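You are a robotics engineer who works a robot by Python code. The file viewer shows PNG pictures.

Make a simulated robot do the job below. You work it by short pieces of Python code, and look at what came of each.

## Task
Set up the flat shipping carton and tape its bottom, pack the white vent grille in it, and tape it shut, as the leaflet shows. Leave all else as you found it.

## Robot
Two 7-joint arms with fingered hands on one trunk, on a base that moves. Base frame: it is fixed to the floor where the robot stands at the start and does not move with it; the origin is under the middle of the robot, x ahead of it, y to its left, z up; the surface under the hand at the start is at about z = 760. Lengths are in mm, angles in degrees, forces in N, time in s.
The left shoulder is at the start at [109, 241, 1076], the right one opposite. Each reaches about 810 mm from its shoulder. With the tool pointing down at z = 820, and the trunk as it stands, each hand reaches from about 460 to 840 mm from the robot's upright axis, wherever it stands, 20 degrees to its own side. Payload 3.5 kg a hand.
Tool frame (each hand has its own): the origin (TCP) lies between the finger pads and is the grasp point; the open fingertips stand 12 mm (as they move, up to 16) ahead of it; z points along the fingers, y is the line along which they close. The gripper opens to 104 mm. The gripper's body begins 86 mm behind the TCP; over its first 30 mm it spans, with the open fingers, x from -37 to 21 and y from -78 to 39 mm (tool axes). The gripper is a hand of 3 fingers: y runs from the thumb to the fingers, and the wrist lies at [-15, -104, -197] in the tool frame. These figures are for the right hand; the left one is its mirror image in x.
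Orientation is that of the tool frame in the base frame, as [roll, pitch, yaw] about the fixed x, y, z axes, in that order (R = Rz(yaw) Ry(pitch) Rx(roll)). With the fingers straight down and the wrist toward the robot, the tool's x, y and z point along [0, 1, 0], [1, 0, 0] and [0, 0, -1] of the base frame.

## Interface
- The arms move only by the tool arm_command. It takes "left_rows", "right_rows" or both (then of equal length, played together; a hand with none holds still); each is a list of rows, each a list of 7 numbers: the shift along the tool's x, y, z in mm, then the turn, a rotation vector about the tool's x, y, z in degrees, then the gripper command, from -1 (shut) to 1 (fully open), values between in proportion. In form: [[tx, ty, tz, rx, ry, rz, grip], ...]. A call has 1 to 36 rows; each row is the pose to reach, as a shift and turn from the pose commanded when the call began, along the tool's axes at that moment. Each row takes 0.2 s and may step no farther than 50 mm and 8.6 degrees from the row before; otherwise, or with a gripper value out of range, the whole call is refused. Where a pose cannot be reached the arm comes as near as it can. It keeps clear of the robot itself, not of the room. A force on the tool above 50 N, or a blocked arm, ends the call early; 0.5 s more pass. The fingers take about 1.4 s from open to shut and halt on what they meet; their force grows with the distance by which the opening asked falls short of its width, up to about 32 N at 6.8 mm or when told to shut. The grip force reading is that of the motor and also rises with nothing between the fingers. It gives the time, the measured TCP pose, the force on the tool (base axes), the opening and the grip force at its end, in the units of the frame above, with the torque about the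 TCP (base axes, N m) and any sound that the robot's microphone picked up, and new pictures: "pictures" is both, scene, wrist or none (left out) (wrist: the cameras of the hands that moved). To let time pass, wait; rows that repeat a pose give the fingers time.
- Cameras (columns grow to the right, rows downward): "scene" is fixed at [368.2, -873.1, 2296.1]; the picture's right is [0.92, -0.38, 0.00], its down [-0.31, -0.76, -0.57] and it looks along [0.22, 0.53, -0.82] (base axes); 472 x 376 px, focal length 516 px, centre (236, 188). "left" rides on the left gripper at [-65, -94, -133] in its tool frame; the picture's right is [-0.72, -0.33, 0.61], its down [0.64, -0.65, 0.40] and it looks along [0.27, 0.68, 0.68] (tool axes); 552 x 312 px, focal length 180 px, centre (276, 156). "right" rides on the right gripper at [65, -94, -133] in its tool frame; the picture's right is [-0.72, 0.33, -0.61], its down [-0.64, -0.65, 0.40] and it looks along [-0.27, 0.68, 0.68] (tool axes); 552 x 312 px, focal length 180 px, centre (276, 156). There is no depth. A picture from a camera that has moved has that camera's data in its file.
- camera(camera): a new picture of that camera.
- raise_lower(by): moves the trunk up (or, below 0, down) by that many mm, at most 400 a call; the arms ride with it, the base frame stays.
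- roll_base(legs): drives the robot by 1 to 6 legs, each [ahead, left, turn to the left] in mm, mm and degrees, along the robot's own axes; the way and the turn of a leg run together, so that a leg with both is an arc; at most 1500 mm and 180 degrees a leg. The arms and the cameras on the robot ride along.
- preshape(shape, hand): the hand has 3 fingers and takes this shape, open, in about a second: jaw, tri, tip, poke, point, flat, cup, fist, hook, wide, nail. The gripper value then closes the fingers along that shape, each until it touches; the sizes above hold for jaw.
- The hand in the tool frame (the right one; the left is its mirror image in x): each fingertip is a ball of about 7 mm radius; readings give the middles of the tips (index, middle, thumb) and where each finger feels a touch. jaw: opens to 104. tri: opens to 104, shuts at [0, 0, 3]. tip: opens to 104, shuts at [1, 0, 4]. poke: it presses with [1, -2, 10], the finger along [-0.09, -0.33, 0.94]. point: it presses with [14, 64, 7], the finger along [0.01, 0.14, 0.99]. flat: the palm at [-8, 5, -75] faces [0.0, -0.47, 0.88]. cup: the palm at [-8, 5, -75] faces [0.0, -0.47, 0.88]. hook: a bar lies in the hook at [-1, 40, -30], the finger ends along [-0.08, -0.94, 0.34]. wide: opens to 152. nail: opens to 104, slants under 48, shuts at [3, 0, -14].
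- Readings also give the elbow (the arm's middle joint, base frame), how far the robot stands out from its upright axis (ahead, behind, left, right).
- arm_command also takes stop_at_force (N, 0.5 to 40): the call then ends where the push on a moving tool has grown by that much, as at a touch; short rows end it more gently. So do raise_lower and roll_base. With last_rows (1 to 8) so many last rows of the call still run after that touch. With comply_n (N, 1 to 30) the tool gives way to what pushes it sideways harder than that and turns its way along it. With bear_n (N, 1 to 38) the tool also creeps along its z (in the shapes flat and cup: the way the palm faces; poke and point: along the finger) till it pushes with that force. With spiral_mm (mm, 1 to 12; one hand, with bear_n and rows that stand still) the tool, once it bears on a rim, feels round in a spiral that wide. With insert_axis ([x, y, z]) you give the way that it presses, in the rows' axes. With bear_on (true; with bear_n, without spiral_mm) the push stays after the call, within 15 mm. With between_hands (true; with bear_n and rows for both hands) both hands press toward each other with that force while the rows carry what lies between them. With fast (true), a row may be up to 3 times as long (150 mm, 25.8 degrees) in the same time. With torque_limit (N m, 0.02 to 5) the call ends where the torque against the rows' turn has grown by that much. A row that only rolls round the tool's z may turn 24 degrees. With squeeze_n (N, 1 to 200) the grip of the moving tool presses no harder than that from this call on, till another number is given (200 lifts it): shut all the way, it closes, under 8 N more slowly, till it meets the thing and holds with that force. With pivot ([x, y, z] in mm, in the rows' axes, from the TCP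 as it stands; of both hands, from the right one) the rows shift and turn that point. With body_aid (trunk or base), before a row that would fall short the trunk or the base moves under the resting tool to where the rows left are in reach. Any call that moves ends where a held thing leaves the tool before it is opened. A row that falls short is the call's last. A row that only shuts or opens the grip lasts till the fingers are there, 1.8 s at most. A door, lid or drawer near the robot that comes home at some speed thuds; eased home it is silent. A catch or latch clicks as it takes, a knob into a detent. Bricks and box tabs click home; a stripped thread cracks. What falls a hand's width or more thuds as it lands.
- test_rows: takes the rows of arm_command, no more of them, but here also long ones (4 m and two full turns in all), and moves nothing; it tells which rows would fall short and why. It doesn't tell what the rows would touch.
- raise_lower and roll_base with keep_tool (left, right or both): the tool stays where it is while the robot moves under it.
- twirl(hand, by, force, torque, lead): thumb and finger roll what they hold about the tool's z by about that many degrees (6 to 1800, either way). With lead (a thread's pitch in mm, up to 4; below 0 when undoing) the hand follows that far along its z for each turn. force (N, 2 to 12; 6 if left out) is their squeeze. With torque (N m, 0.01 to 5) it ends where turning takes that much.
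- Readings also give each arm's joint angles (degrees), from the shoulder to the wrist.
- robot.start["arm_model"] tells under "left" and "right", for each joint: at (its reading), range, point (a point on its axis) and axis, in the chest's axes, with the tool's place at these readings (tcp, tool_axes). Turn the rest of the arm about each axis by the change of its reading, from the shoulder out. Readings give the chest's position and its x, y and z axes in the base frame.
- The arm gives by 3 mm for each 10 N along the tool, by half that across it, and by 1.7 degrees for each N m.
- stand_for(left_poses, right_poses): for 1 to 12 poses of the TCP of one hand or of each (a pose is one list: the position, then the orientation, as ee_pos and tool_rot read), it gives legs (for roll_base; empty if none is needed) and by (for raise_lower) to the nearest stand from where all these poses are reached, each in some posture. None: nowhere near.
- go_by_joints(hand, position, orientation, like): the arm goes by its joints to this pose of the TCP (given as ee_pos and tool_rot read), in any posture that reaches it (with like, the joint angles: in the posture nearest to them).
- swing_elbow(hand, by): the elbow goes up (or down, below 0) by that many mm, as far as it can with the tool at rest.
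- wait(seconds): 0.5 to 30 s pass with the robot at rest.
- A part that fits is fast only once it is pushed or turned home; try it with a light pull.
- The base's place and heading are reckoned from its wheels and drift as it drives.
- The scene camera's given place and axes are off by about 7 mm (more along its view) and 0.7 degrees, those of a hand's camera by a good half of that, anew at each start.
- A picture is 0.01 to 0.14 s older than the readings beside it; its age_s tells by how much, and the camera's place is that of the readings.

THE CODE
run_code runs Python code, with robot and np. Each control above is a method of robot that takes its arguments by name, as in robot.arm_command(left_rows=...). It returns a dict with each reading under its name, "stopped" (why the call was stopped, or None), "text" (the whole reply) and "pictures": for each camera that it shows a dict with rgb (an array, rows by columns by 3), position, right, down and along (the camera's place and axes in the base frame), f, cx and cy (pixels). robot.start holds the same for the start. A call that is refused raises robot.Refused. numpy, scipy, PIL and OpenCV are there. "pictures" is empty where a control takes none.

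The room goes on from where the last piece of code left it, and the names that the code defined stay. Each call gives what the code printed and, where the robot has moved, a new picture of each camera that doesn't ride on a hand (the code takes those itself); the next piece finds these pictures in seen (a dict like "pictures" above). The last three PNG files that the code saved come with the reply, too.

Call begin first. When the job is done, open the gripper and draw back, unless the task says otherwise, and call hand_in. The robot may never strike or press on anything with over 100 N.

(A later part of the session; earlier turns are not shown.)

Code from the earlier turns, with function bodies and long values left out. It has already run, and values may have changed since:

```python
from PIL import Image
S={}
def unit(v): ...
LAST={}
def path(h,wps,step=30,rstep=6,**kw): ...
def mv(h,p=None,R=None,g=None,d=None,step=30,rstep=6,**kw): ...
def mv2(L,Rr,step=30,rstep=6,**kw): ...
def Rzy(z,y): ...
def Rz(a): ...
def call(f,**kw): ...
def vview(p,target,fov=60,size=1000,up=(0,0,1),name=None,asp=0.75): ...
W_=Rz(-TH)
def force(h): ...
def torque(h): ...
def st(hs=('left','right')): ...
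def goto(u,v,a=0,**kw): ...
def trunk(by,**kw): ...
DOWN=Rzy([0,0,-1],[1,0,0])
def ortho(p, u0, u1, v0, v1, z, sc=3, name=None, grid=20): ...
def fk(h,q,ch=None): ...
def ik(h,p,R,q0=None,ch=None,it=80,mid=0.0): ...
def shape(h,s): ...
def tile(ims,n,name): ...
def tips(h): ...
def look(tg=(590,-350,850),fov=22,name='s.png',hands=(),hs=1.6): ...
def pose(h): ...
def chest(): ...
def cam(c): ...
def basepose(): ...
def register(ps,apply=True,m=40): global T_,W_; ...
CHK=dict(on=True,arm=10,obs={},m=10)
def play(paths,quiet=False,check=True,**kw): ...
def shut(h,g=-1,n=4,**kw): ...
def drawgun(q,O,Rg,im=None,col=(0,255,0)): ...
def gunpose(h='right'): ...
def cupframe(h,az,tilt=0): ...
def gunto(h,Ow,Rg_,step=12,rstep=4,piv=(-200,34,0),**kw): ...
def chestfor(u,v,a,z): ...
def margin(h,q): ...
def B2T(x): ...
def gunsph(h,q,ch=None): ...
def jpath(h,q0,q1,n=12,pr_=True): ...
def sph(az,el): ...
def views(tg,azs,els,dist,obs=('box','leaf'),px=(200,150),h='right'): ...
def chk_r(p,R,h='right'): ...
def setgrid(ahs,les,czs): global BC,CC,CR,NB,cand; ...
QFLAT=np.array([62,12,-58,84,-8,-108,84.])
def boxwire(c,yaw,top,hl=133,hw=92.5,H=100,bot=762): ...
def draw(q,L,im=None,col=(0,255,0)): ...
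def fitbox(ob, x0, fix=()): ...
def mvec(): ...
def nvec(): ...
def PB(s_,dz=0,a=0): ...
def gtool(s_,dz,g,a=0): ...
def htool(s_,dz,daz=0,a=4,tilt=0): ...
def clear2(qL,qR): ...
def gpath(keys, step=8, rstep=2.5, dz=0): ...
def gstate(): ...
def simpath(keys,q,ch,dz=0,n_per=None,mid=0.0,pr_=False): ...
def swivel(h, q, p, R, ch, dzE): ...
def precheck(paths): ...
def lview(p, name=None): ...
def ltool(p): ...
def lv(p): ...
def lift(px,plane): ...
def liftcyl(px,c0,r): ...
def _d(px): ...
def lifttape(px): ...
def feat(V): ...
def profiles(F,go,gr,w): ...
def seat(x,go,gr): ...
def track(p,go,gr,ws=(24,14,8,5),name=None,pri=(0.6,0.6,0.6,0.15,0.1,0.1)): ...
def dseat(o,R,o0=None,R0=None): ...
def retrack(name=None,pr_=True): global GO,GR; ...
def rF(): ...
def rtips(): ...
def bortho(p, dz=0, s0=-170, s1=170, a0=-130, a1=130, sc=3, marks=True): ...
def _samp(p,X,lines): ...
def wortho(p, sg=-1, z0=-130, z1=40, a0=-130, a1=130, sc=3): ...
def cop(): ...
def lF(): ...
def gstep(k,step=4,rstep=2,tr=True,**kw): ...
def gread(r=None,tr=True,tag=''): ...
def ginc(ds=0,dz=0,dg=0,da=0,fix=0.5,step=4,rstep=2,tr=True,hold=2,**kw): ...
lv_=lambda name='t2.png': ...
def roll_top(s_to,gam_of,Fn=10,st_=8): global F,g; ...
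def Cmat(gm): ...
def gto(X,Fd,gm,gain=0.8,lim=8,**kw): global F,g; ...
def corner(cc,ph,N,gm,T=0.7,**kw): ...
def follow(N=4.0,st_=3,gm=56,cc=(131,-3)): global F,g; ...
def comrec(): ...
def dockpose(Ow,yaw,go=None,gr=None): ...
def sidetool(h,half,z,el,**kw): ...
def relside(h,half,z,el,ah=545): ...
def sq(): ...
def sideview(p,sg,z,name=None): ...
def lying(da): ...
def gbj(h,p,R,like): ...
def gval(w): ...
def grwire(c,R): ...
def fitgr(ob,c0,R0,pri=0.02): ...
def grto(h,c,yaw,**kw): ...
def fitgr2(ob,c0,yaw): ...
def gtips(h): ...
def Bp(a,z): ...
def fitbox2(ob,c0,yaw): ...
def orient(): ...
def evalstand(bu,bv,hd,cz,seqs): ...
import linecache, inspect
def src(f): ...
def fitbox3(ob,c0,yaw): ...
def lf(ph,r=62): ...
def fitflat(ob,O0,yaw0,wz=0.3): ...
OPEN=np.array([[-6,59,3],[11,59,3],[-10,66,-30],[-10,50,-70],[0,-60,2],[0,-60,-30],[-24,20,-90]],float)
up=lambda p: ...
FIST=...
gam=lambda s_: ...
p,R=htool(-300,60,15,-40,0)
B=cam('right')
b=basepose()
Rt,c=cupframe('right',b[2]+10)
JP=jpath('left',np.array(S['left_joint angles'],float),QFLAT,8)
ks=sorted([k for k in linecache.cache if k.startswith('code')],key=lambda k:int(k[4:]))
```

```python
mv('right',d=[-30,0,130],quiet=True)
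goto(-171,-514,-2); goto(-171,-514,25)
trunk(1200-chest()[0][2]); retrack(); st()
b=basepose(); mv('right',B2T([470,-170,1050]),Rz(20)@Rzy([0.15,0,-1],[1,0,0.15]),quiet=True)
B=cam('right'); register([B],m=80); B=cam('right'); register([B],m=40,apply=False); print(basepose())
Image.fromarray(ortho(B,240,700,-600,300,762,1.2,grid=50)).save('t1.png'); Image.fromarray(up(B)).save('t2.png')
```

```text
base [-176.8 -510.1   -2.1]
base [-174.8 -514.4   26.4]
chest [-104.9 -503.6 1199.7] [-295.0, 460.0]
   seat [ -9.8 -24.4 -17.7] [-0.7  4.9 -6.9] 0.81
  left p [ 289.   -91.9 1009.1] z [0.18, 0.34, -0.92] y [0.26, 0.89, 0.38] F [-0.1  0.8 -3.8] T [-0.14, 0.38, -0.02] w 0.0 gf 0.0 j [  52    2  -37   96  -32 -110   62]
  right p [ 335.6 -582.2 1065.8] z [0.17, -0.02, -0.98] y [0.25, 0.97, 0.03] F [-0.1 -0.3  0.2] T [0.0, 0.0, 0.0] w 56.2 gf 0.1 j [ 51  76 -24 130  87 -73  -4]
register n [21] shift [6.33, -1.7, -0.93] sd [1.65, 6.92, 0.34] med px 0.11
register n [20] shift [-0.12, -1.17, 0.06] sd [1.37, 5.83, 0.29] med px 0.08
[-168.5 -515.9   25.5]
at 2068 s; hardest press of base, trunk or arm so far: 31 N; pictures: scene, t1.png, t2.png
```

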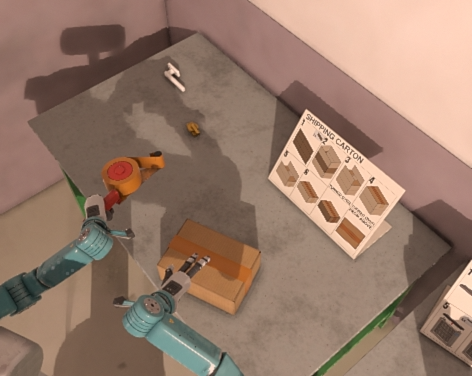

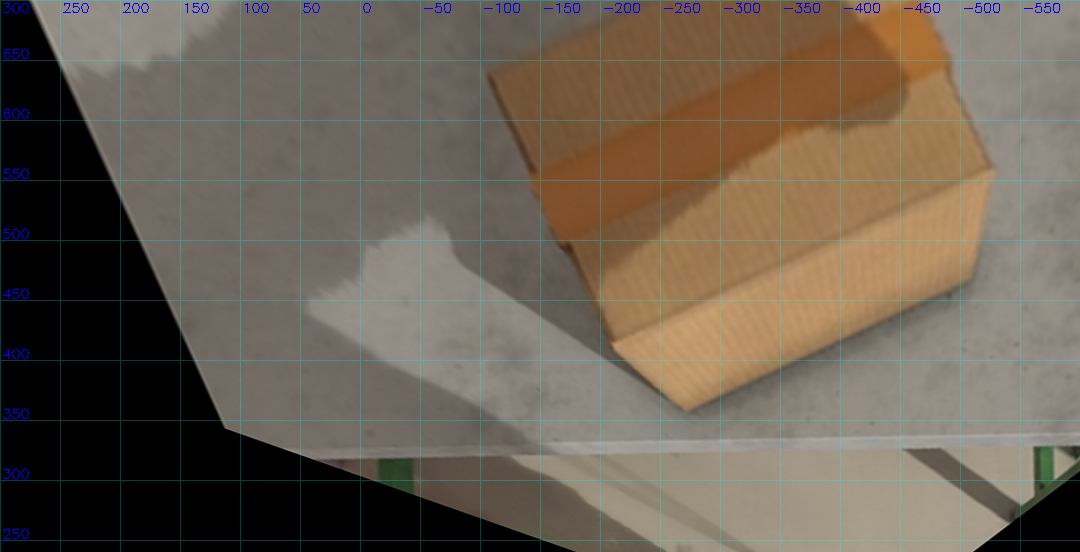

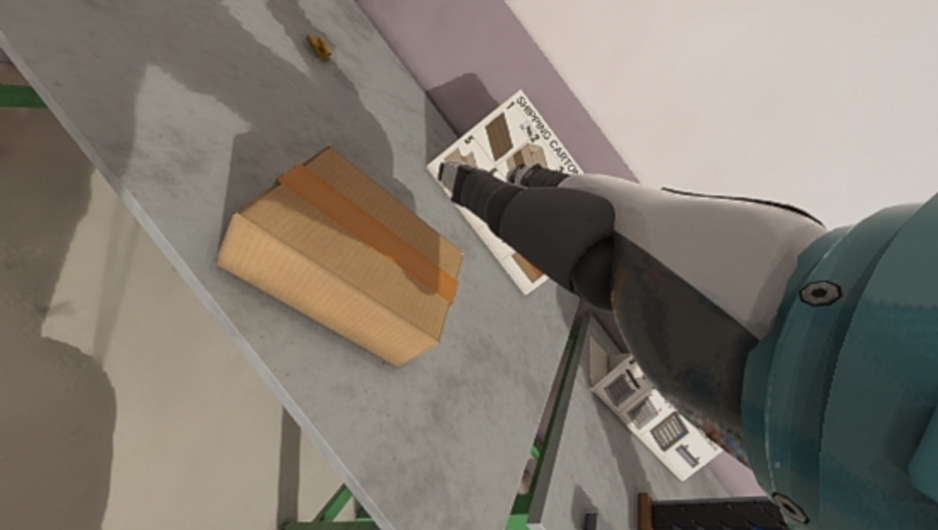

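```python
DOCK=np.array([488,0,790.]); DY=15
p,R=dockpose(DOCK,DY); print(p,'fist u',np.round((p+FIST@R.T)[:,0].max()),'open u',np.round((p+OPEN@R.T)[:,0].max()),'CoM',DOCK+Rz(DY)@[-108,56,0],np.round(ik('left',p,R,mid=0.3)[0]))
gunto('left',DOCK+[0,0,60],Rz(DY),step=15,quiet=True); retrack(); gunto('left',DOCK+[0,0,25],Rz(DY),step=10,quiet=True); retrack()
A=cam('left'); O,Rg=gunpose('left'); print(O,np.round(Rg,3).tolist(),S['left_joint angles'])
q=vview(A,O+Rg@np.array([-150,30,-50]),100,1000); Image.fromarray(draw(q,[[(329,-200,762),(323,300,762)]],drawgun(q,O,Rg))).save('t1.png')
```

```text
[274.3  10.1 729.6] fist u 309.0 open u 302.0 CoM [369.2  26.1 790. ] [ 34.  13. -39.  61. -43. -59.  96.]
   seat [ -9.3 -23.4 -18.4] [-1.5  5.2 -6.6] 0.81
   seat [ -9.6 -23.1 -18.4] [-1.6  5.3 -6.3] 0.84
[490.3   2.2 815.1] [[0.966, -0.26, -0.005], [0.26, 0.966, 0.0], [0.005, -0.001, 1.0]] [33.4, 14.8, -38.6, 67.0, -41.6, -62.1, 92.4]
at 2073 s; hardest press of base, trunk or arm so far: 31 N; pictures: scene, t1.png
```

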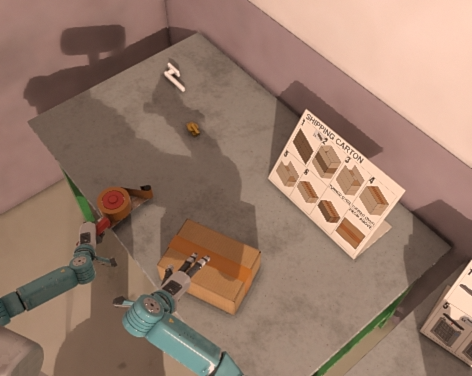

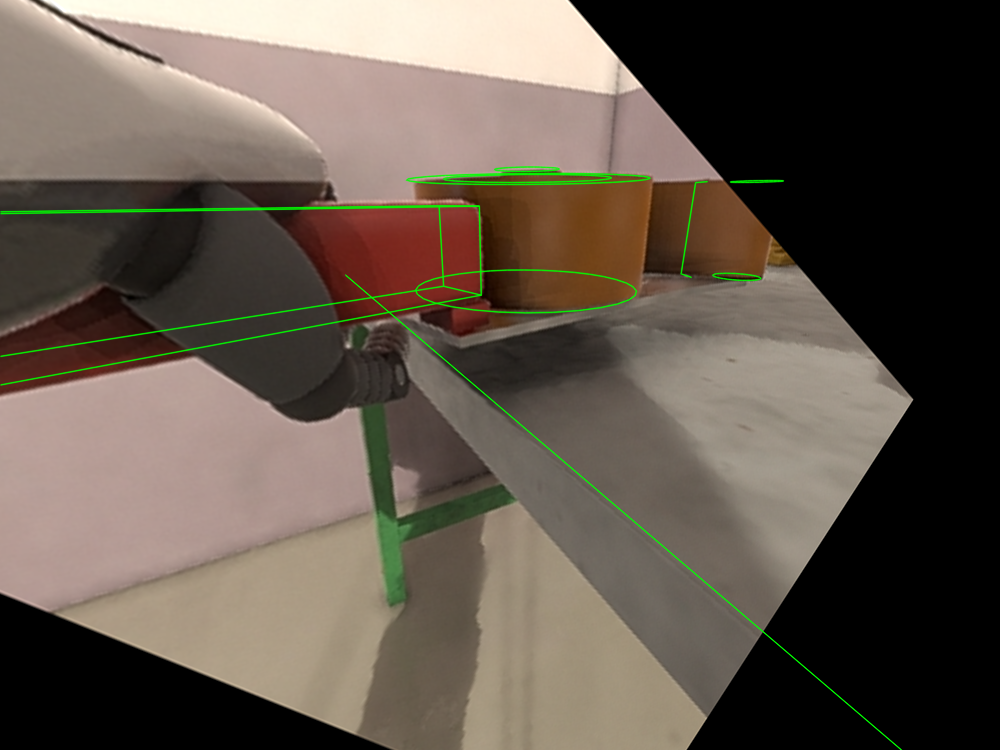

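```python
DOCK=np.array([490,0,790.])
for dz in (12,6,2,-1,-3,-5,-8):
    gunto('left',DOCK+[0,0,dz],Rz(DY),step=3,quiet=True,stop_at_force=7); call('wait',seconds=0.6); F=W_@np.array(S['left_mean force'])
    print(dz,np.round(gunpose('left')[0],1),np.round(F,1),np.round(torque('left'),2).tolist())
    if F[2]>-0.8: break
retrack(); O,Rg=gunpose('left'); print(O,np.round(Rg,3).tolist())
assert F[2]>-1.0 and abs(Rg[2,2])>0.995
shape('left','jaw'); st(['left']); print(S['left_fingertips'],LAST['r'].get('left_touch')); HASGUN=False
dw=Rz(DY)@unit(np.array([-0.33,-0.42,0.85]))
for L_ in (6,8,16,30,30,30):
    mv('left',d=dw*L_,step=4,quiet=True,stop_at_force=4); print(L_,np.round(force('left'),1),LAST['r']['stopped'])
    if LAST['r']['stopped']: break
A=cam('left'); s=look(O+Rg@np.array([-150,30,0]),14)
q=vview(A,O+Rg@np.array([-150,30,0]),90,1000); Image.fromarray(drawgun(q,O,Rg)).save('t1.png')
```

```text
12 [492.9   1.8 801.6] [-0.3 -0.2 -3.9] [-0.07, 0.39, -0.03]
6 [493.    1.  794.5] [-0.1 -0.1 -3.6] [-0.07, 0.39, 0.01]
2 [492.9   1.9 791.9] [ 0.   0.2 -3.6] [-0.07, 0.37, -0.02]
-1 [492.7   2.5 792.5] [0.7 1.3 0.8] [0.07, 0.14, 0.03]
   seat [ -9.9 -23.1 -17. ] [-2.1  5.  -6.2] 0.78
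[492.4   2.3 793.9] [[0.964, -0.266, -0.017], [0.266, 0.964, 0.001], [0.016, -0.006, 1.0]]
  left p [279.4  12.6 731. ] z [0.29, 0.42, -0.86] y [0.35, 0.79, 0.5] F [-0.5  0.8  3.2] T [-0.1, -0.02, -0.04] w 91.8 gf 0.0 j [ 34  13 -39  59 -45 -58  98]
[[-6.0, 51.0, 5.0], [11.0, 49.3, 4.7], [-4.1, -53.0, 2.8]] None
6 [ 1.2 -0.6  2.1] None
8 [ 0.4 -0.3  0.8] None
16 [ 0.1  1.2 -0.1] None
30 [1.  1.2 0.2] None
30 [-0.1  0.1  0.3] None
30 [-0.4  0.5 -0.2] None
at 2091 s; hardest press of base, trunk or arm so far: 31 N; pictures: scene, s.png, t1.png
```

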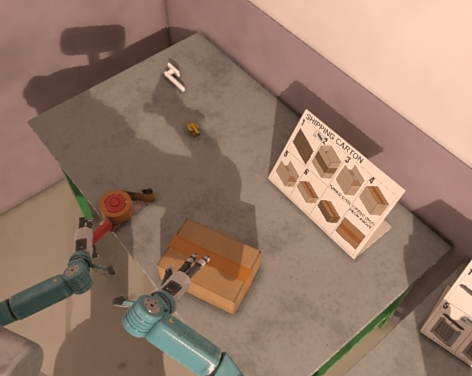

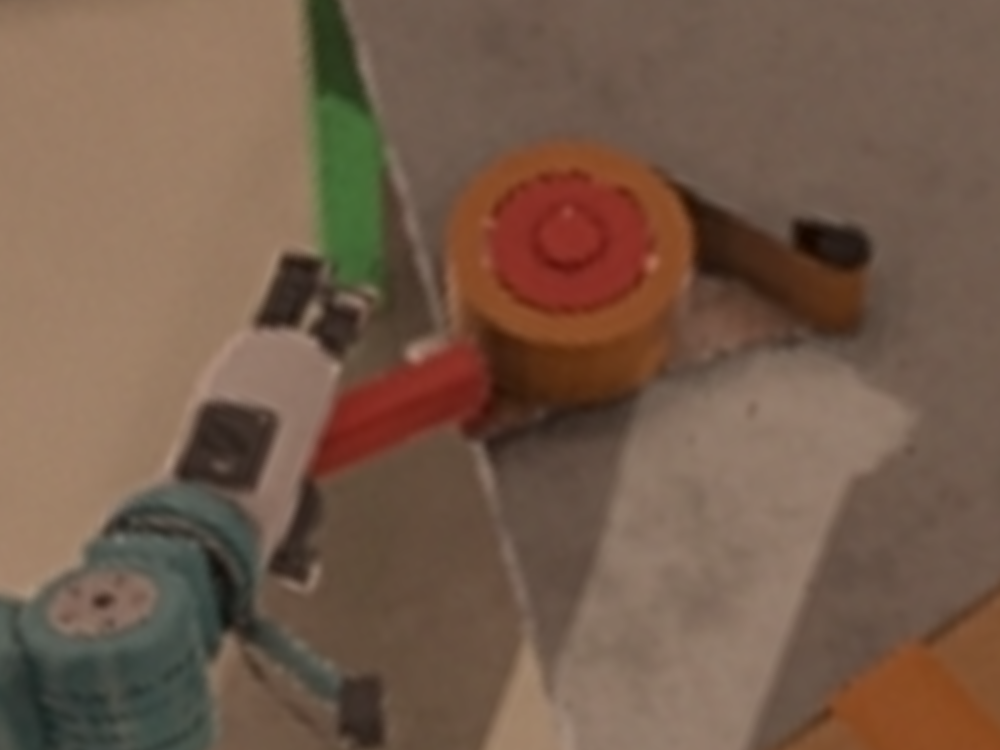

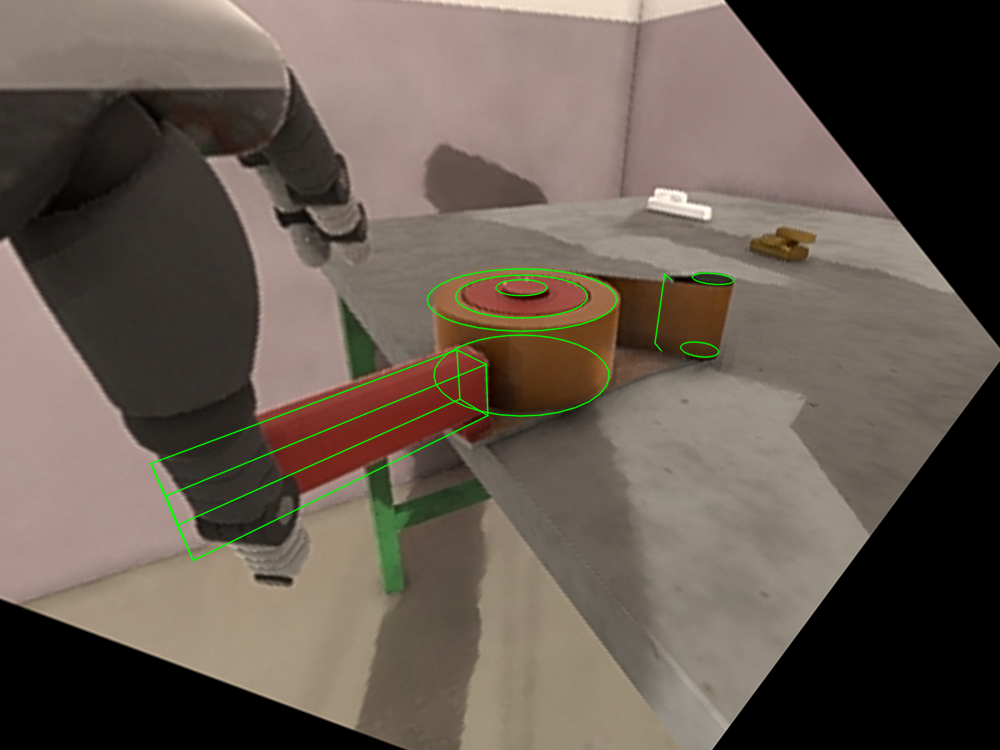

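```python
mv('left',d=[0,-20,170],quiet=True)
OD=np.array([494,4,790.]); YD=15.5; RCg=np.array([-105.2,61.1,0])
def pinch(O,yaw,z,tilt=3):
    yv=Rz(yaw-32)@np.array([1,0,0.]); R=Rzy(np.array([0,0,-1])+np.tan(np.radians(tilt))*yv,yv)
    c=np.array(O,float)+Rz(yaw)@RCg; return np.array([c[0],c[1],z])-R[:,0]*2.0,R
OT=np.array([843.8,-65.9,790]); YT=-1.6
for bu in (40,60):
  for bv in (-200,-280,-360):
    for hd in (0,15):
      for cz in (1000,1080,1160):
        ch=chestfor(bu,bv,hd,cz); q=np.array([50,30,-40,80,30,-80,30.]); mm=99
        for p,R in (pinch(OT,YD,900),pinch(OT,YD,815),pinch(OT,YT,797),pinch(OT,YT,900)):
            q,e1,e2_=ik('left',p,R,q,ch,it=40,mid=0.3); mm=min(mm,margin('left',q)-e1)
        if mm>15: print(bu,bv,hd,cz,round(mm),np.round(q),np.round(fk('left',q,ch)[2][3]))
```

```text
40 -200 0 1000 28 [105.  38. -61.  79.  77. -74.   4.] [431. 206. 983.]
40 -200 0 1080 34 [ 86.  32. -51.  72.  67. -71.  -4.] [ 409.  181. 1006.]
40 -200 0 1160 42 [ 73.  24. -46.  58.  62. -63. -15.] [ 385.  146. 1052.]
40 -200 15 1000 26 [109.   7. -62.  50.  77. -71.  -9.] [ 400.  157. 1003.]
40 -200 15 1080 21 [ 97.   1. -61.  36.  75. -63. -20.] [ 379.  121. 1052.]
40 -280 0 1000 29 [102.  44. -56.  74.  82. -76.  -8.] [410. 154. 978.]
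40 -280 0 1080 36 [ 84.  38. -46.  67.  72. -72. -16.] [ 391.  130. 1007.]
40 -280 0 1160 35 [ 73.  29. -41.  52.  67. -65. -27.] [ 375.   92. 1057.]
40 -280 15 1000 34 [108.  12. -56.  46.  78. -74. -20.] [390. 105. 999.]
40 -360 0 1000 31 [102.  48. -52.  65.  85. -79. -22.] [396.  90. 979.]
40 -360 0 1080 38 [ 85.  41. -42.  56.  77. -74. -30.] [ 383.   64. 1016.]
40 -360 15 1000 29 [110.  13. -50.  31.  78. -77. -36.] [ 386.   32. 1014.]
60 -200 0 1000 27 [105.  41. -63.  85.  78. -74.   8.] [441. 221. 984.]
60 -200 0 1080 33 [ 85.  36. -53.  79.  68. -70.   0.] [ 418.  199. 1004.]
60 -200 0 1160 43 [ 70.  28. -47.  67.  62. -64. -10.] [ 393.  165. 1043.]
60 -200 15 1000 30 [108.  12. -63.  60.  77. -72.  -3.] [412. 180. 996.]
60 -200 15 1080 27 [ 94.   7. -60.  51.  72. -65. -12.] [ 390.  151. 1035.]
60 -280 0 1000 29 [102.  48. -57.  81.  83. -76.  -5.] [416. 170. 977.]
60 -280 0 1080 35 [ 82.  42. -47.  75.  74. -72. -11.] [ 397.  147. 1004.]
60 -280 0 1160 46 [ 69.  34. -42.  62.  68. -65. -22.] [ 379.  113. 1048.]
60 -280 15 1000 32 [107.  18. -58.  57.  79. -74. -14.] [398. 131. 991.]
60 -280 15 1080 33 [ 93.  12. -52.  46.  72. -69. -24.] [ 380.   97. 1032.]
60 -360 0 1000 31 [100.  52. -51.  72.  86. -79. -18.] [400. 105. 975.]
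60 -360 0 1080 38 [ 82.  46. -42.  65.  78. -74. -25.] [ 385.   83. 1009.]
60 -360 0 1160 32 [ 71.  37. -37.  50.  73. -67. -37.] [ 375.   47. 1060.]
60 -360 15 1000 33 [107.  21. -54.  47.  81. -77. -28.] [389.  66. 996.]
60 -360 15 1080 17 [ 96.  13. -45.  30.  73. -71. -41.] [ 380.   23. 1051.]
at 2094 s; hardest press of base, trunk or arm so far: 31 N; pictures: scene
```

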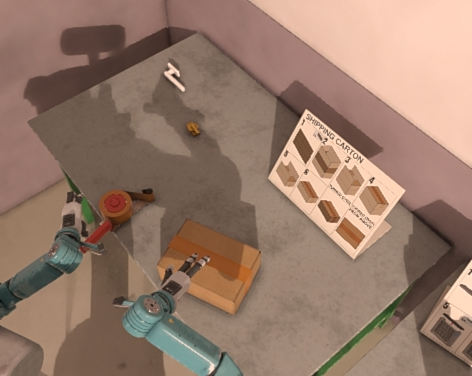

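```python
CHK['obs']['gun']=([190,-60,762],[515,100,822])
b=basepose()
mv2((B2T([560,240,1080]),Rz(b[2]-16)@DOWN),(B2T([480,-220,1150]),Rz(b[2]+30)@Rzy([0.15,0,-1],[1,0,0.15])),quiet=True)
goto(-280,-400,0); goto(-280,-205,0)
trunk(1100-chest()[0][2]); shape('left','wide')
p,R=pinch(OD,YD,900); CHK['obs'].pop('gun')
mv('left',p,R,g=0.8,step=20)
A=cam('left');B=cam('right'); register([A,B],m=80); A=cam('left');B=cam('right')
print(basepose(),S['left_fingertips'])
qa=vview(A,OD+Rz(YD)@np.array([-110,40,10]),75,900,asp=0.8); qb=vview(B,OD+Rz(YD)@np.array([-110,40,10]),50,900,asp=0.8)
tile([drawgun(qa,OD,Rz(YD)),drawgun(qb,OD,Rz(YD))],2,'t1.png'); tile([ortho(p_,260,540,-80,140,814,3) for p_ in(A,B)],2,'t2.png')
```

```text
base [-279.7 -399.    -1.1]
base [-280.1 -199.4   -0.3]
chest [-190.3 -208.3 1100.1] [-195.0, 559.0]
  left p [376.1  31.9 900.6] z [0.06, -0.01, -1.0] y [0.96, -0.28, 0.06] F [ 0.5  0.4 -0.2] T [0.02, -0.02, 0.02] w 137.8 gf 0.0 j [ 64  29 -26  91  40 -86  10]
register n [67, 7] shift [5.22, 3.03, 0.85] sd [1.06, 5.09, 0.24] med px 2.9
[-274.9 -195.8    0.5] [[-5.7, 75.7, -8.0], [10.3, 76.0, -7.0], [0.2, -75.4, -8.1]]
at 2109 s; hardest press of base, trunk or arm so far: 31 N; pictures: scene, t1.png, t2.png
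```

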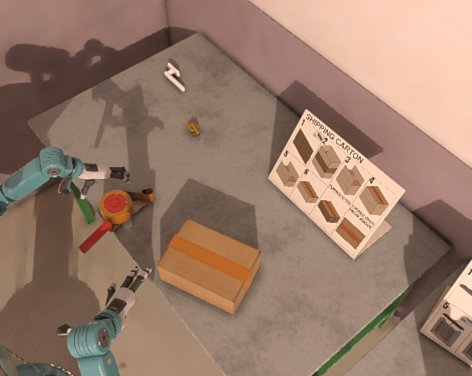

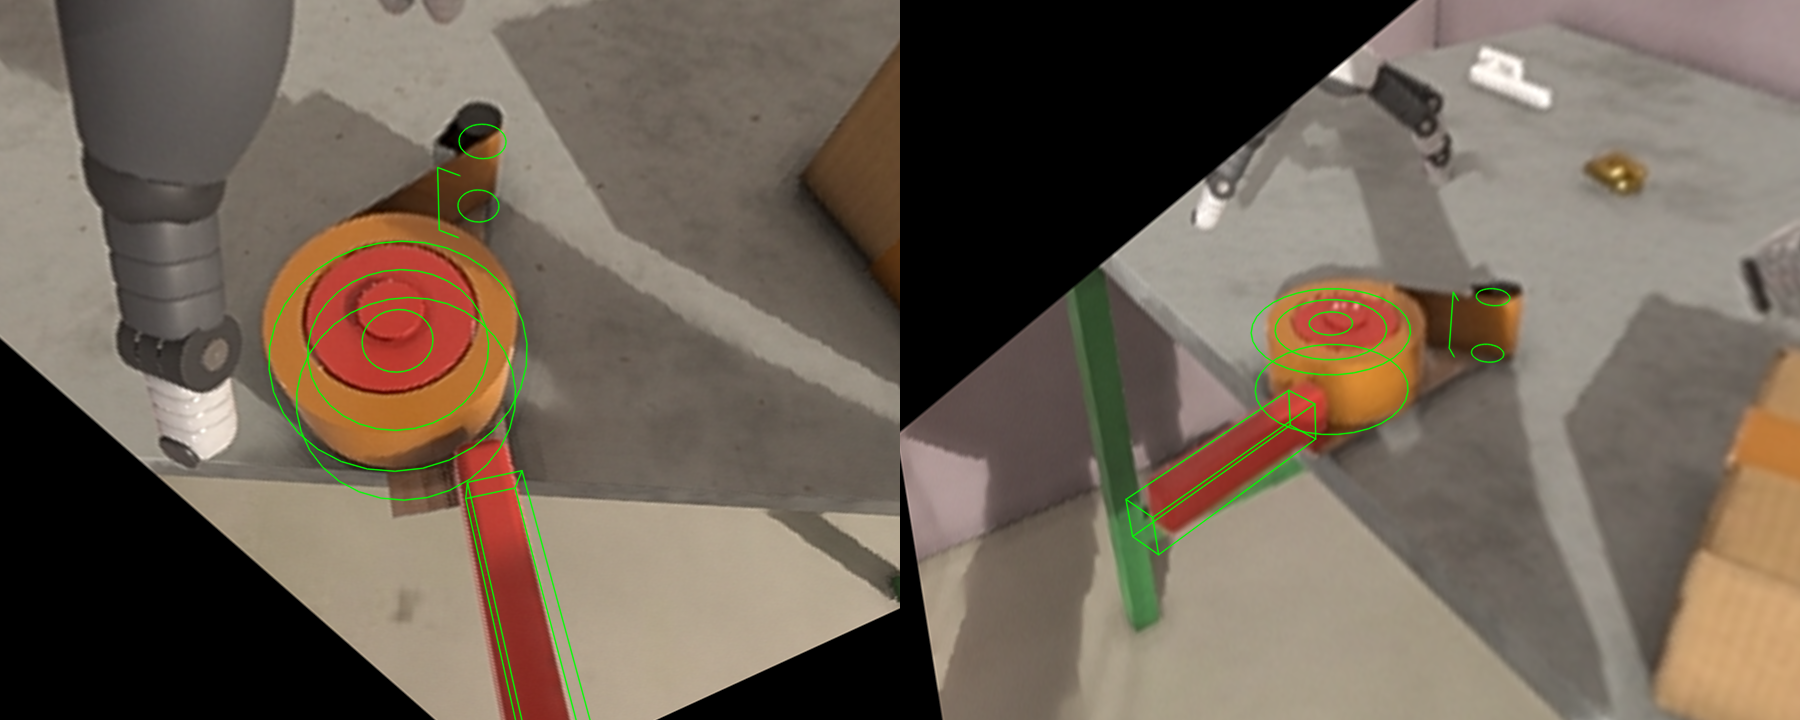

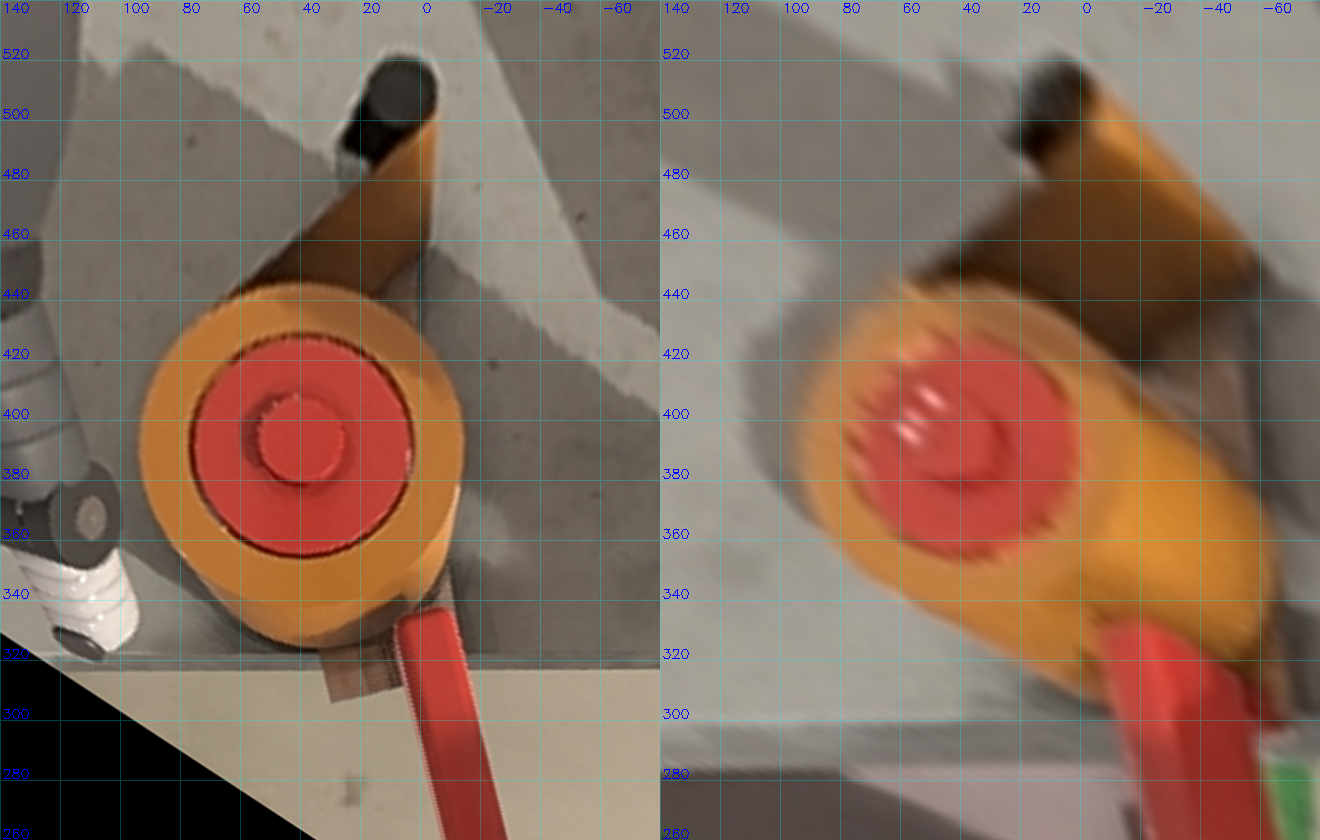

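```python
YD=14.3; OD=np.array([392,39.5,790.])-Rz(YD)@RCg; print(OD)
p,R=pinch(OD,YD,850); mv('left',p,R,g=0.7,step=10,quiet=True); print(S['left_fingertips'])
p,R=pinch(OD,YD,796); mv('left',p,R,step=4,stop_at_force=4)
A=cam('left'); im0=ortho(A,260,540,-80,140,814,3)
assert not LAST['r']['stopped']
shut('left',-1,3); print(force('left'),tips('left'))
mv('left',d=[0,0,20],step=3); call('wait',seconds=1.5); print(W_@np.array(S['left_mean force']),torque('left'),S['left_fingertips'])
A=cam('left');B=cam('right')
qb=vview(B,OD+Rz(YD)@np.array([-110,40,30]),45,900,asp=0.8); Image.fromarray(drawgun(qb,OD+[0,0,20],Rz(YD))).save('t1.png'); tile([im0,ortho(A,260,540,-80,140,834,3)],2,'t2.png')
```

```text
[509.    6.3 790. ]
[[-6.6, 71.1, -5.5], [11.1, 71.7, -4.2], [0.4, -72.0, -5.1]]
   >> stopped in row 12 (left hand): the force on the tool changed by as much as was asked; the commanded pose now lies on the row's line, as far along as the tool got
  left p [390.7  38.3 813. ] z [0.05, -0.01, -1.0] y [0.95, -0.3, 0.06] F [ 1.  -0.   1.3] T [0.01, -0.13, 0.03] w 130.1 gf 0.1 j [ 57  27 -28  83  38 -72   5]
Traceback (most recent call last):
  File "code288", line 5, in <module>
    assert not LAST['r']['stopped']
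           ^^^^^^^^^^^^^^^^^^^^^^^^
AssertionError
at 2113 s; hardest press of base, trunk or arm so far: 31 N; pictures: scene
```

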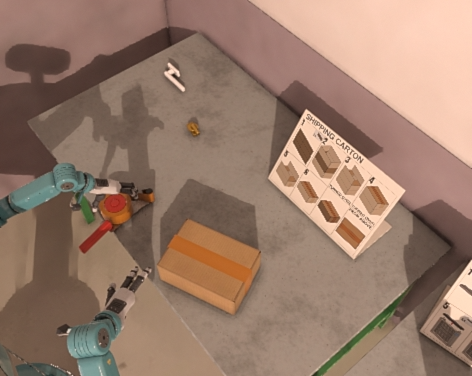

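```python
print(LAST['r'].get('left_touch'),tips('left'),[np.round((t-OD)@Rz(YD),1) for t in tips('left')])
A=cam('left');B=cam('right')
qb=vview(B,OD+Rz(YD)@np.array([-70,40,30]),32,900,asp=0.8,name='t1.png'); vview(A,OD+Rz(YD)@np.array([-70,40,24]),70,900,asp=0.8,name='t2.png'); s=look(OD+Rz(YD)@np.array([-70,40,24]),10)
```

```text
[None, [14.8, 75.6, 3.4], None] [[456.1  10.7 822.4]
 [463.3  26.6 821.1]
 [321.8  59.4 814.4]] [array([-50.2,  17.3,  32.4]), array([-39.3,  31. ,  31.1]), array([-168.3,   97.7,   24.4])]
at 2113 s; hardest press of base, trunk or arm so far: 31 N; pictures: t1.png, t2.png, s.png
```

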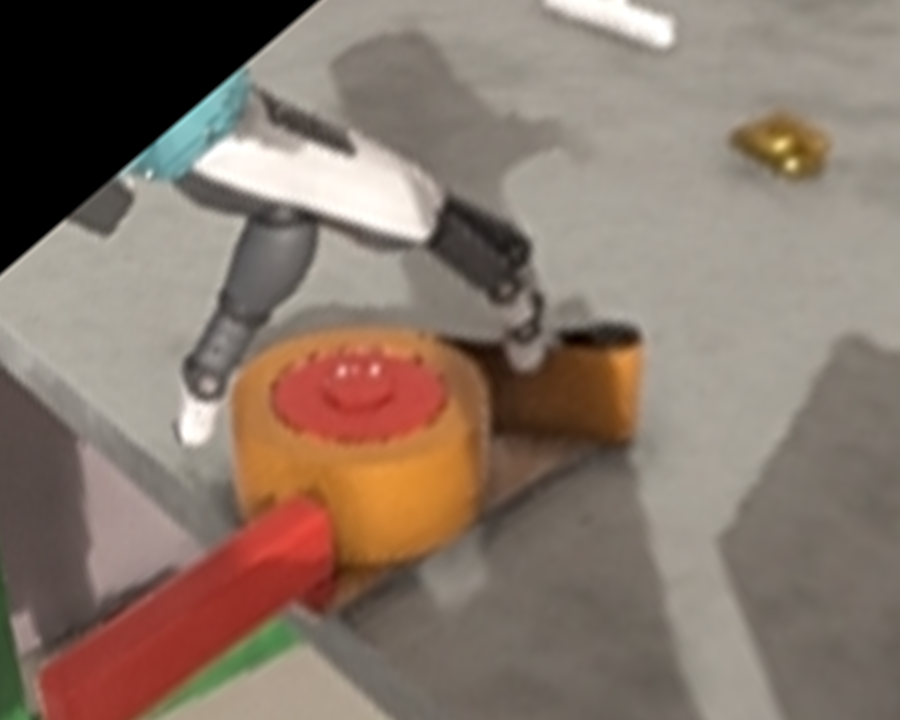

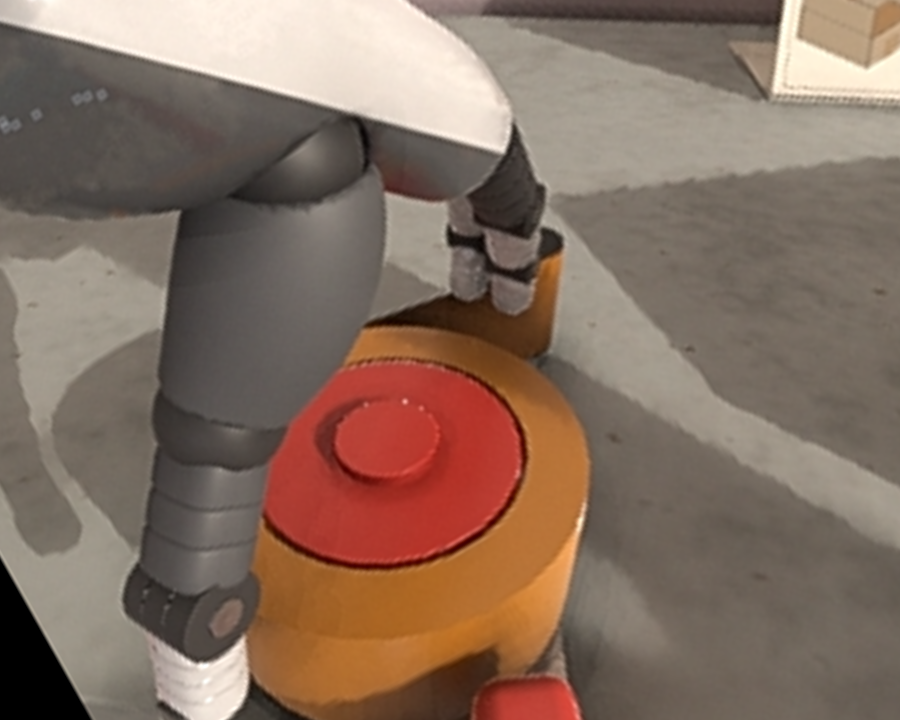

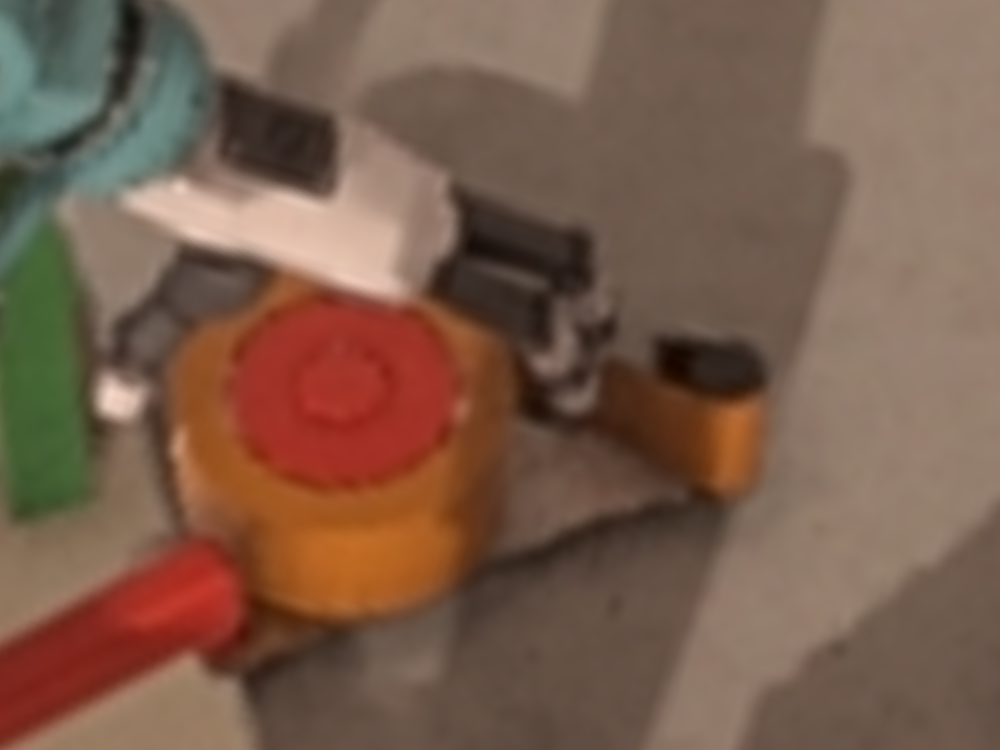

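```python
def pinch(O,yaw,z,tilt=3,ang=-44):
    yv=Rz(yaw+ang)@np.array([1,0,0.]); R=Rzy(np.array([0,0,-1])+np.tan(np.radians(tilt))*yv,yv)
    c=np.array(O,float)+Rz(yaw)@RCg; return np.array([c[0],c[1],z])-R[:,0]*2.0,R
mv('left',d=[0,0,12],step=4,quiet=True)
p,R=pinch(OD,YD,826); mv('left',p,R,step=5,rstep=3,quiet=True)
p,R=pinch(OD,YD,796); mv('left',p,R,step=4,stop_at_force=4)
print([np.round((t-OD)@Rz(YD),1) for t in tips('left')])
A=cam('left'); im0=ortho(A,260,540,-80,140,814,3)
assert not LAST['r']['stopped']
shut('left',-1,3); print(force('left'),[np.round((t-OD)@Rz(YD),1) for t in tips('left')])
mv('left',d=[0,0,15],step=3); call('wait',seconds=1.5); print(W_@np.array(S['left_mean force']),torque('left'),S['left_fingertips'])
A=cam('left');B=cam('right')
qb=vview(B,OD+Rz(YD)@np.array([-110,40,30]),45,900,asp=0.8); Image.fromarray(drawgun(qb,OD+[0,0,15],Rz(YD))).save('t1.png'); tile([im0,ortho(A,260,540,-80,140,829,3)],2,'t2.png')
```

```text
left p [391.7  38.  794. ] z [0.04, -0.03, -1.0] y [0.87, -0.5, 0.05] F [ 0.2 -0.1 -0.7] T [0.04, -0.02, 0.03] w 129.4 gf 0.0 j [ 58  27 -28  76  49 -69 -13]
[array([-59.6,   5.8,  12.9]), array([-46.8,  18.1,   9.7]), array([-157.5,  110.2,    6.1])]
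  grip 95.9 31.8 [[-7.4, 61.2, 1.8], [10.4, 53.9, 3.7], [-0.8, -63.3, -0.1]] [[-8.3, 52.2, -13.7], [10.3, 50.1, 4.4], [-0.3, -54.8, -16.4]]
[-2.2  3.8  9.4] [array([-68.9,  15. ,   9.8]), array([-61.8,  32.8,   7.5]), array([-153.8,  106.3,    7.7])]
  left p [391.7  37.6 809.3] z [0.04, -0.03, -1.0] y [0.87, -0.5, 0.05] F [ 0.5 -0.3 -3.6] T [-0.03, -0.03, 0.02] w 96.9 gf 32.0 j [ 59  28 -27  77  49 -71 -12]
[ 0.2 -0.1 -3.4] [-0.  0. -0.] [[-6.0, 59.3, 2.5], [10.0, 53.4, 5.0], [-0.9, -61.7, -0.4]]
at 2125 s; hardest press of base, trunk or arm so far: 31 N; pictures: scene, t1.png, t2.png
```

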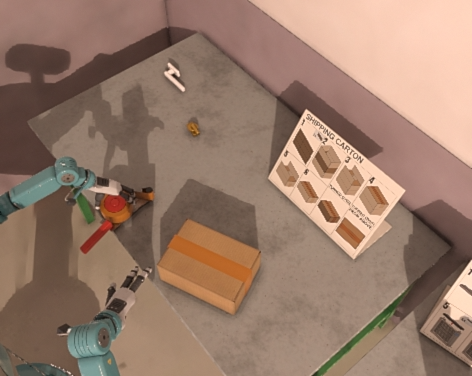

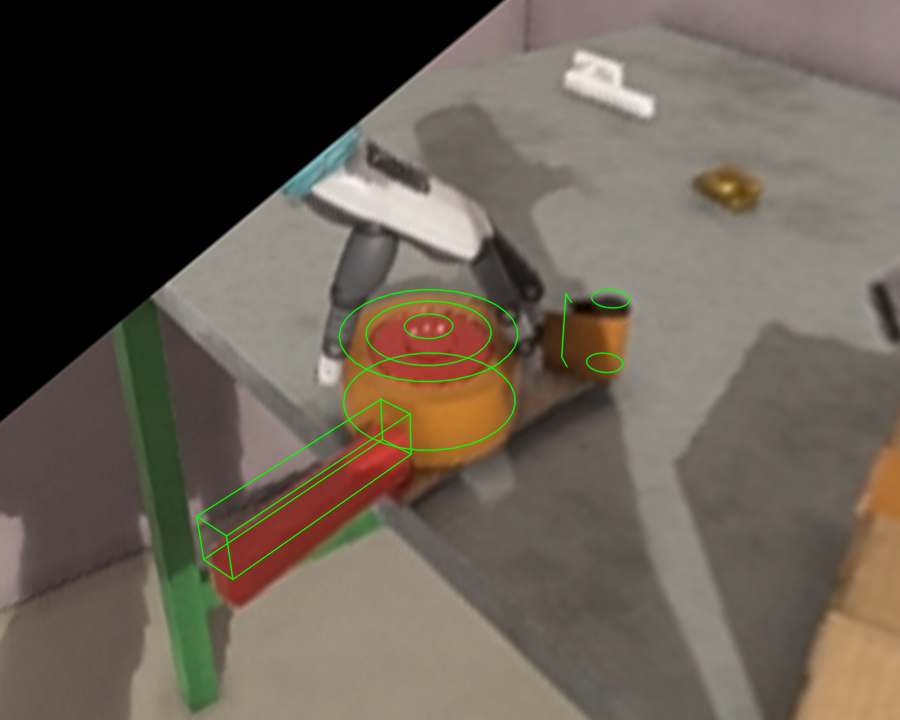

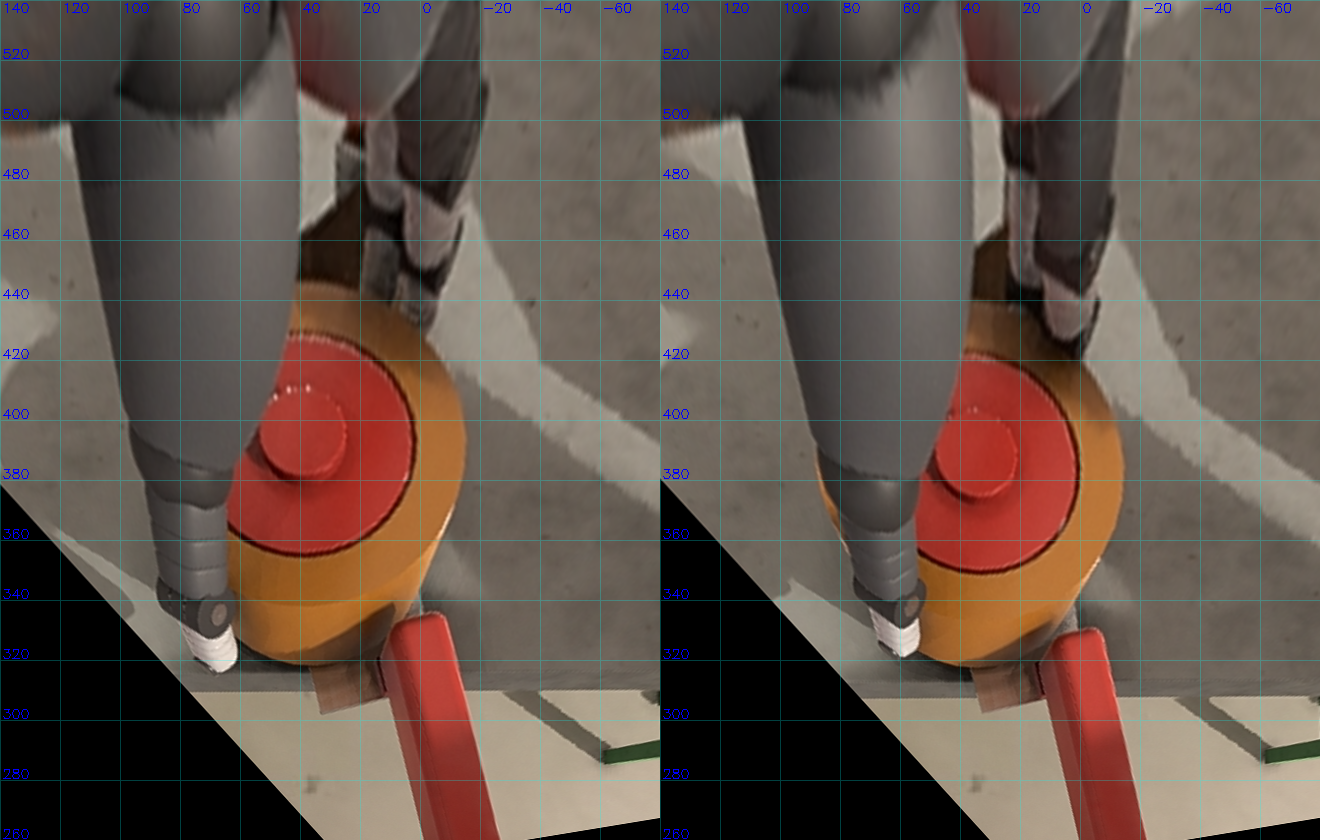

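```python
mv('left',d=[0,0,8],step=3,quiet=True); call('wait',seconds=2); print(W_@np.array(S['left_mean force']),np.round(torque('left'),2).tolist(),S['left_fingertips'],LAST['r'].get('left_touch'))
mv('left',d=[40,0,0],step=5,quiet=True,stop_at_force=4); call('wait',seconds=1); print(W_@np.array(S['left_mean force']),np.round(torque('left'),2).tolist(),S['left_fingertips'],LAST['r'].get('left_touch'))
B=cam('right'); c_=pose('left')[0]
qb=vview(B,[c_[0]-30,c_[1],800],45,900,asp=0.8); Image.fromarray(drawgun(qb,OD+[36,0,16],Rz(YD))).save('t1.png')
```

```text
[ 0.3  0.2 -4.2] [0.03, -0.04, -0.02] [[-6.9, 58.1, 3.3], [9.8, 53.8, 4.7], [-1.4, -62.8, 0.1]] [[-6.5, 51.5, -8.1], [9.7, 49.8, 4.7], [-1.9, -53.8, -14.9]]
[-0.1 -0.2 -4.2] [0.01, -0.03, 0.03] [[-6.9, 58.1, 3.3], [11.2, 54.2, 5.0], [-1.4, -62.8, 0.1]] [[-6.9, 51.6, -8.6], [9.7, 50.3, 5.0], [-0.2, -54.6, -14.5]]
at 2131 s; hardest press of base, trunk or arm so far: 31 N; pictures: scene, t1.png
```

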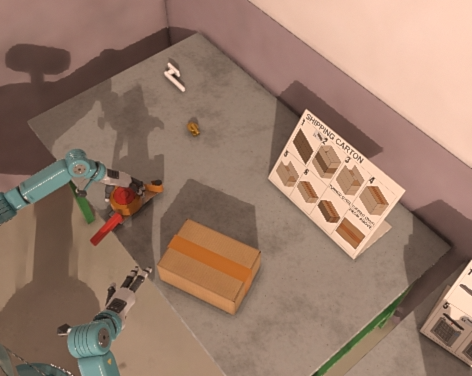

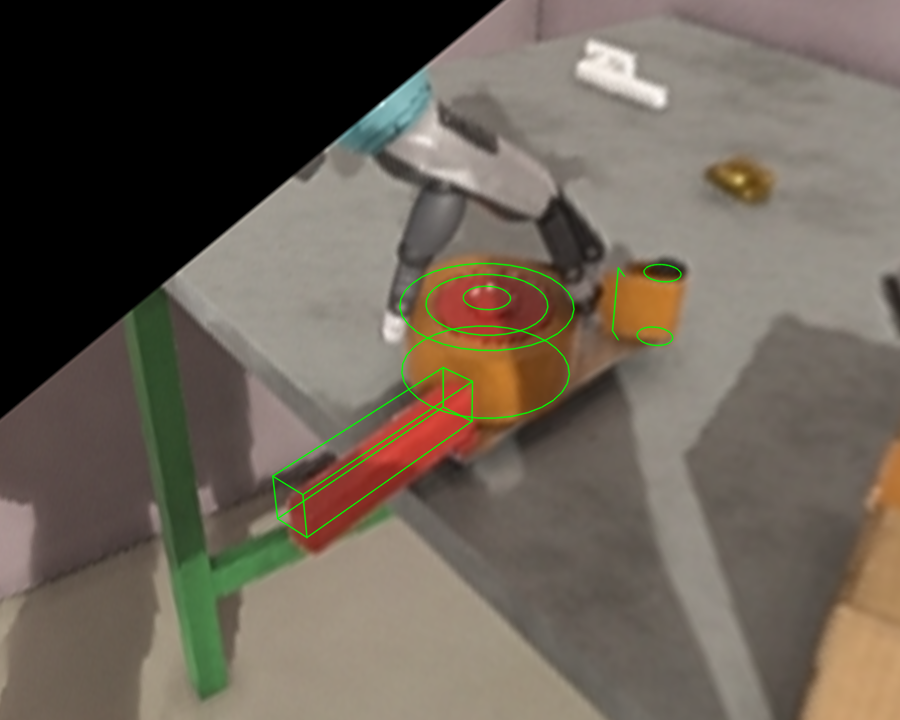

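```python
for (u_,v_) in ((-120,-215),(35,-235)):
    r=goto(u_,v_,0.5); print(r['stopped'],force('left'),S['left_fingertips'],r.get('left_touch'))
    if r['stopped'] or force('left')[2]>-2: break
A=cam('left');B=cam('right'); register([A,B],m=80); A=cam('left');B=cam('right'); register([A,B],m=40,apply=False)
print(basepose(),pose('left')[0]); c_=pose('left')[0]
s=cam('scene'); q=vview(s,OT+[-130,30,0],16,1000); Image.fromarray(drawgun(q,OT,Rz(YT))).save('s.png')
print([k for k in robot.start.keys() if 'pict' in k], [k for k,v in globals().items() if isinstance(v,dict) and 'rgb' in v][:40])
```

```text
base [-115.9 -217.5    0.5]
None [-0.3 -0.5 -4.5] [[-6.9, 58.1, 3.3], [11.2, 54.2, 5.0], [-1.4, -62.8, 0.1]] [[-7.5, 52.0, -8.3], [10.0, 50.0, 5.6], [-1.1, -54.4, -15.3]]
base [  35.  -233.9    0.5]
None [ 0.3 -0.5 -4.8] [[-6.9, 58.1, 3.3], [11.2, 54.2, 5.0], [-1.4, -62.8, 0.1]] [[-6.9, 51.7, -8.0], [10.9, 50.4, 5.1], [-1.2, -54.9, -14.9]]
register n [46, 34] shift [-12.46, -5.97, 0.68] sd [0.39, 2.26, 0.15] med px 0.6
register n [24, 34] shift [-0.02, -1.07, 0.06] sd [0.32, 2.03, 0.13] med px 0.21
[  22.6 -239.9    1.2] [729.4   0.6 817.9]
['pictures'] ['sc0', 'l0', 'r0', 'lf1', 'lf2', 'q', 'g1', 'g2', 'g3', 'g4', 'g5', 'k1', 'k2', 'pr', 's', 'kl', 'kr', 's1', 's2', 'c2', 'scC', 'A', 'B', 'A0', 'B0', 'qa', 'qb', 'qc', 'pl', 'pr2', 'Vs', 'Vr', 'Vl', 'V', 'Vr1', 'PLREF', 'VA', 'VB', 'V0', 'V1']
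at 2135 s; hardest press of base, trunk or arm so far: 31 N; pictures: scene, s.png
```

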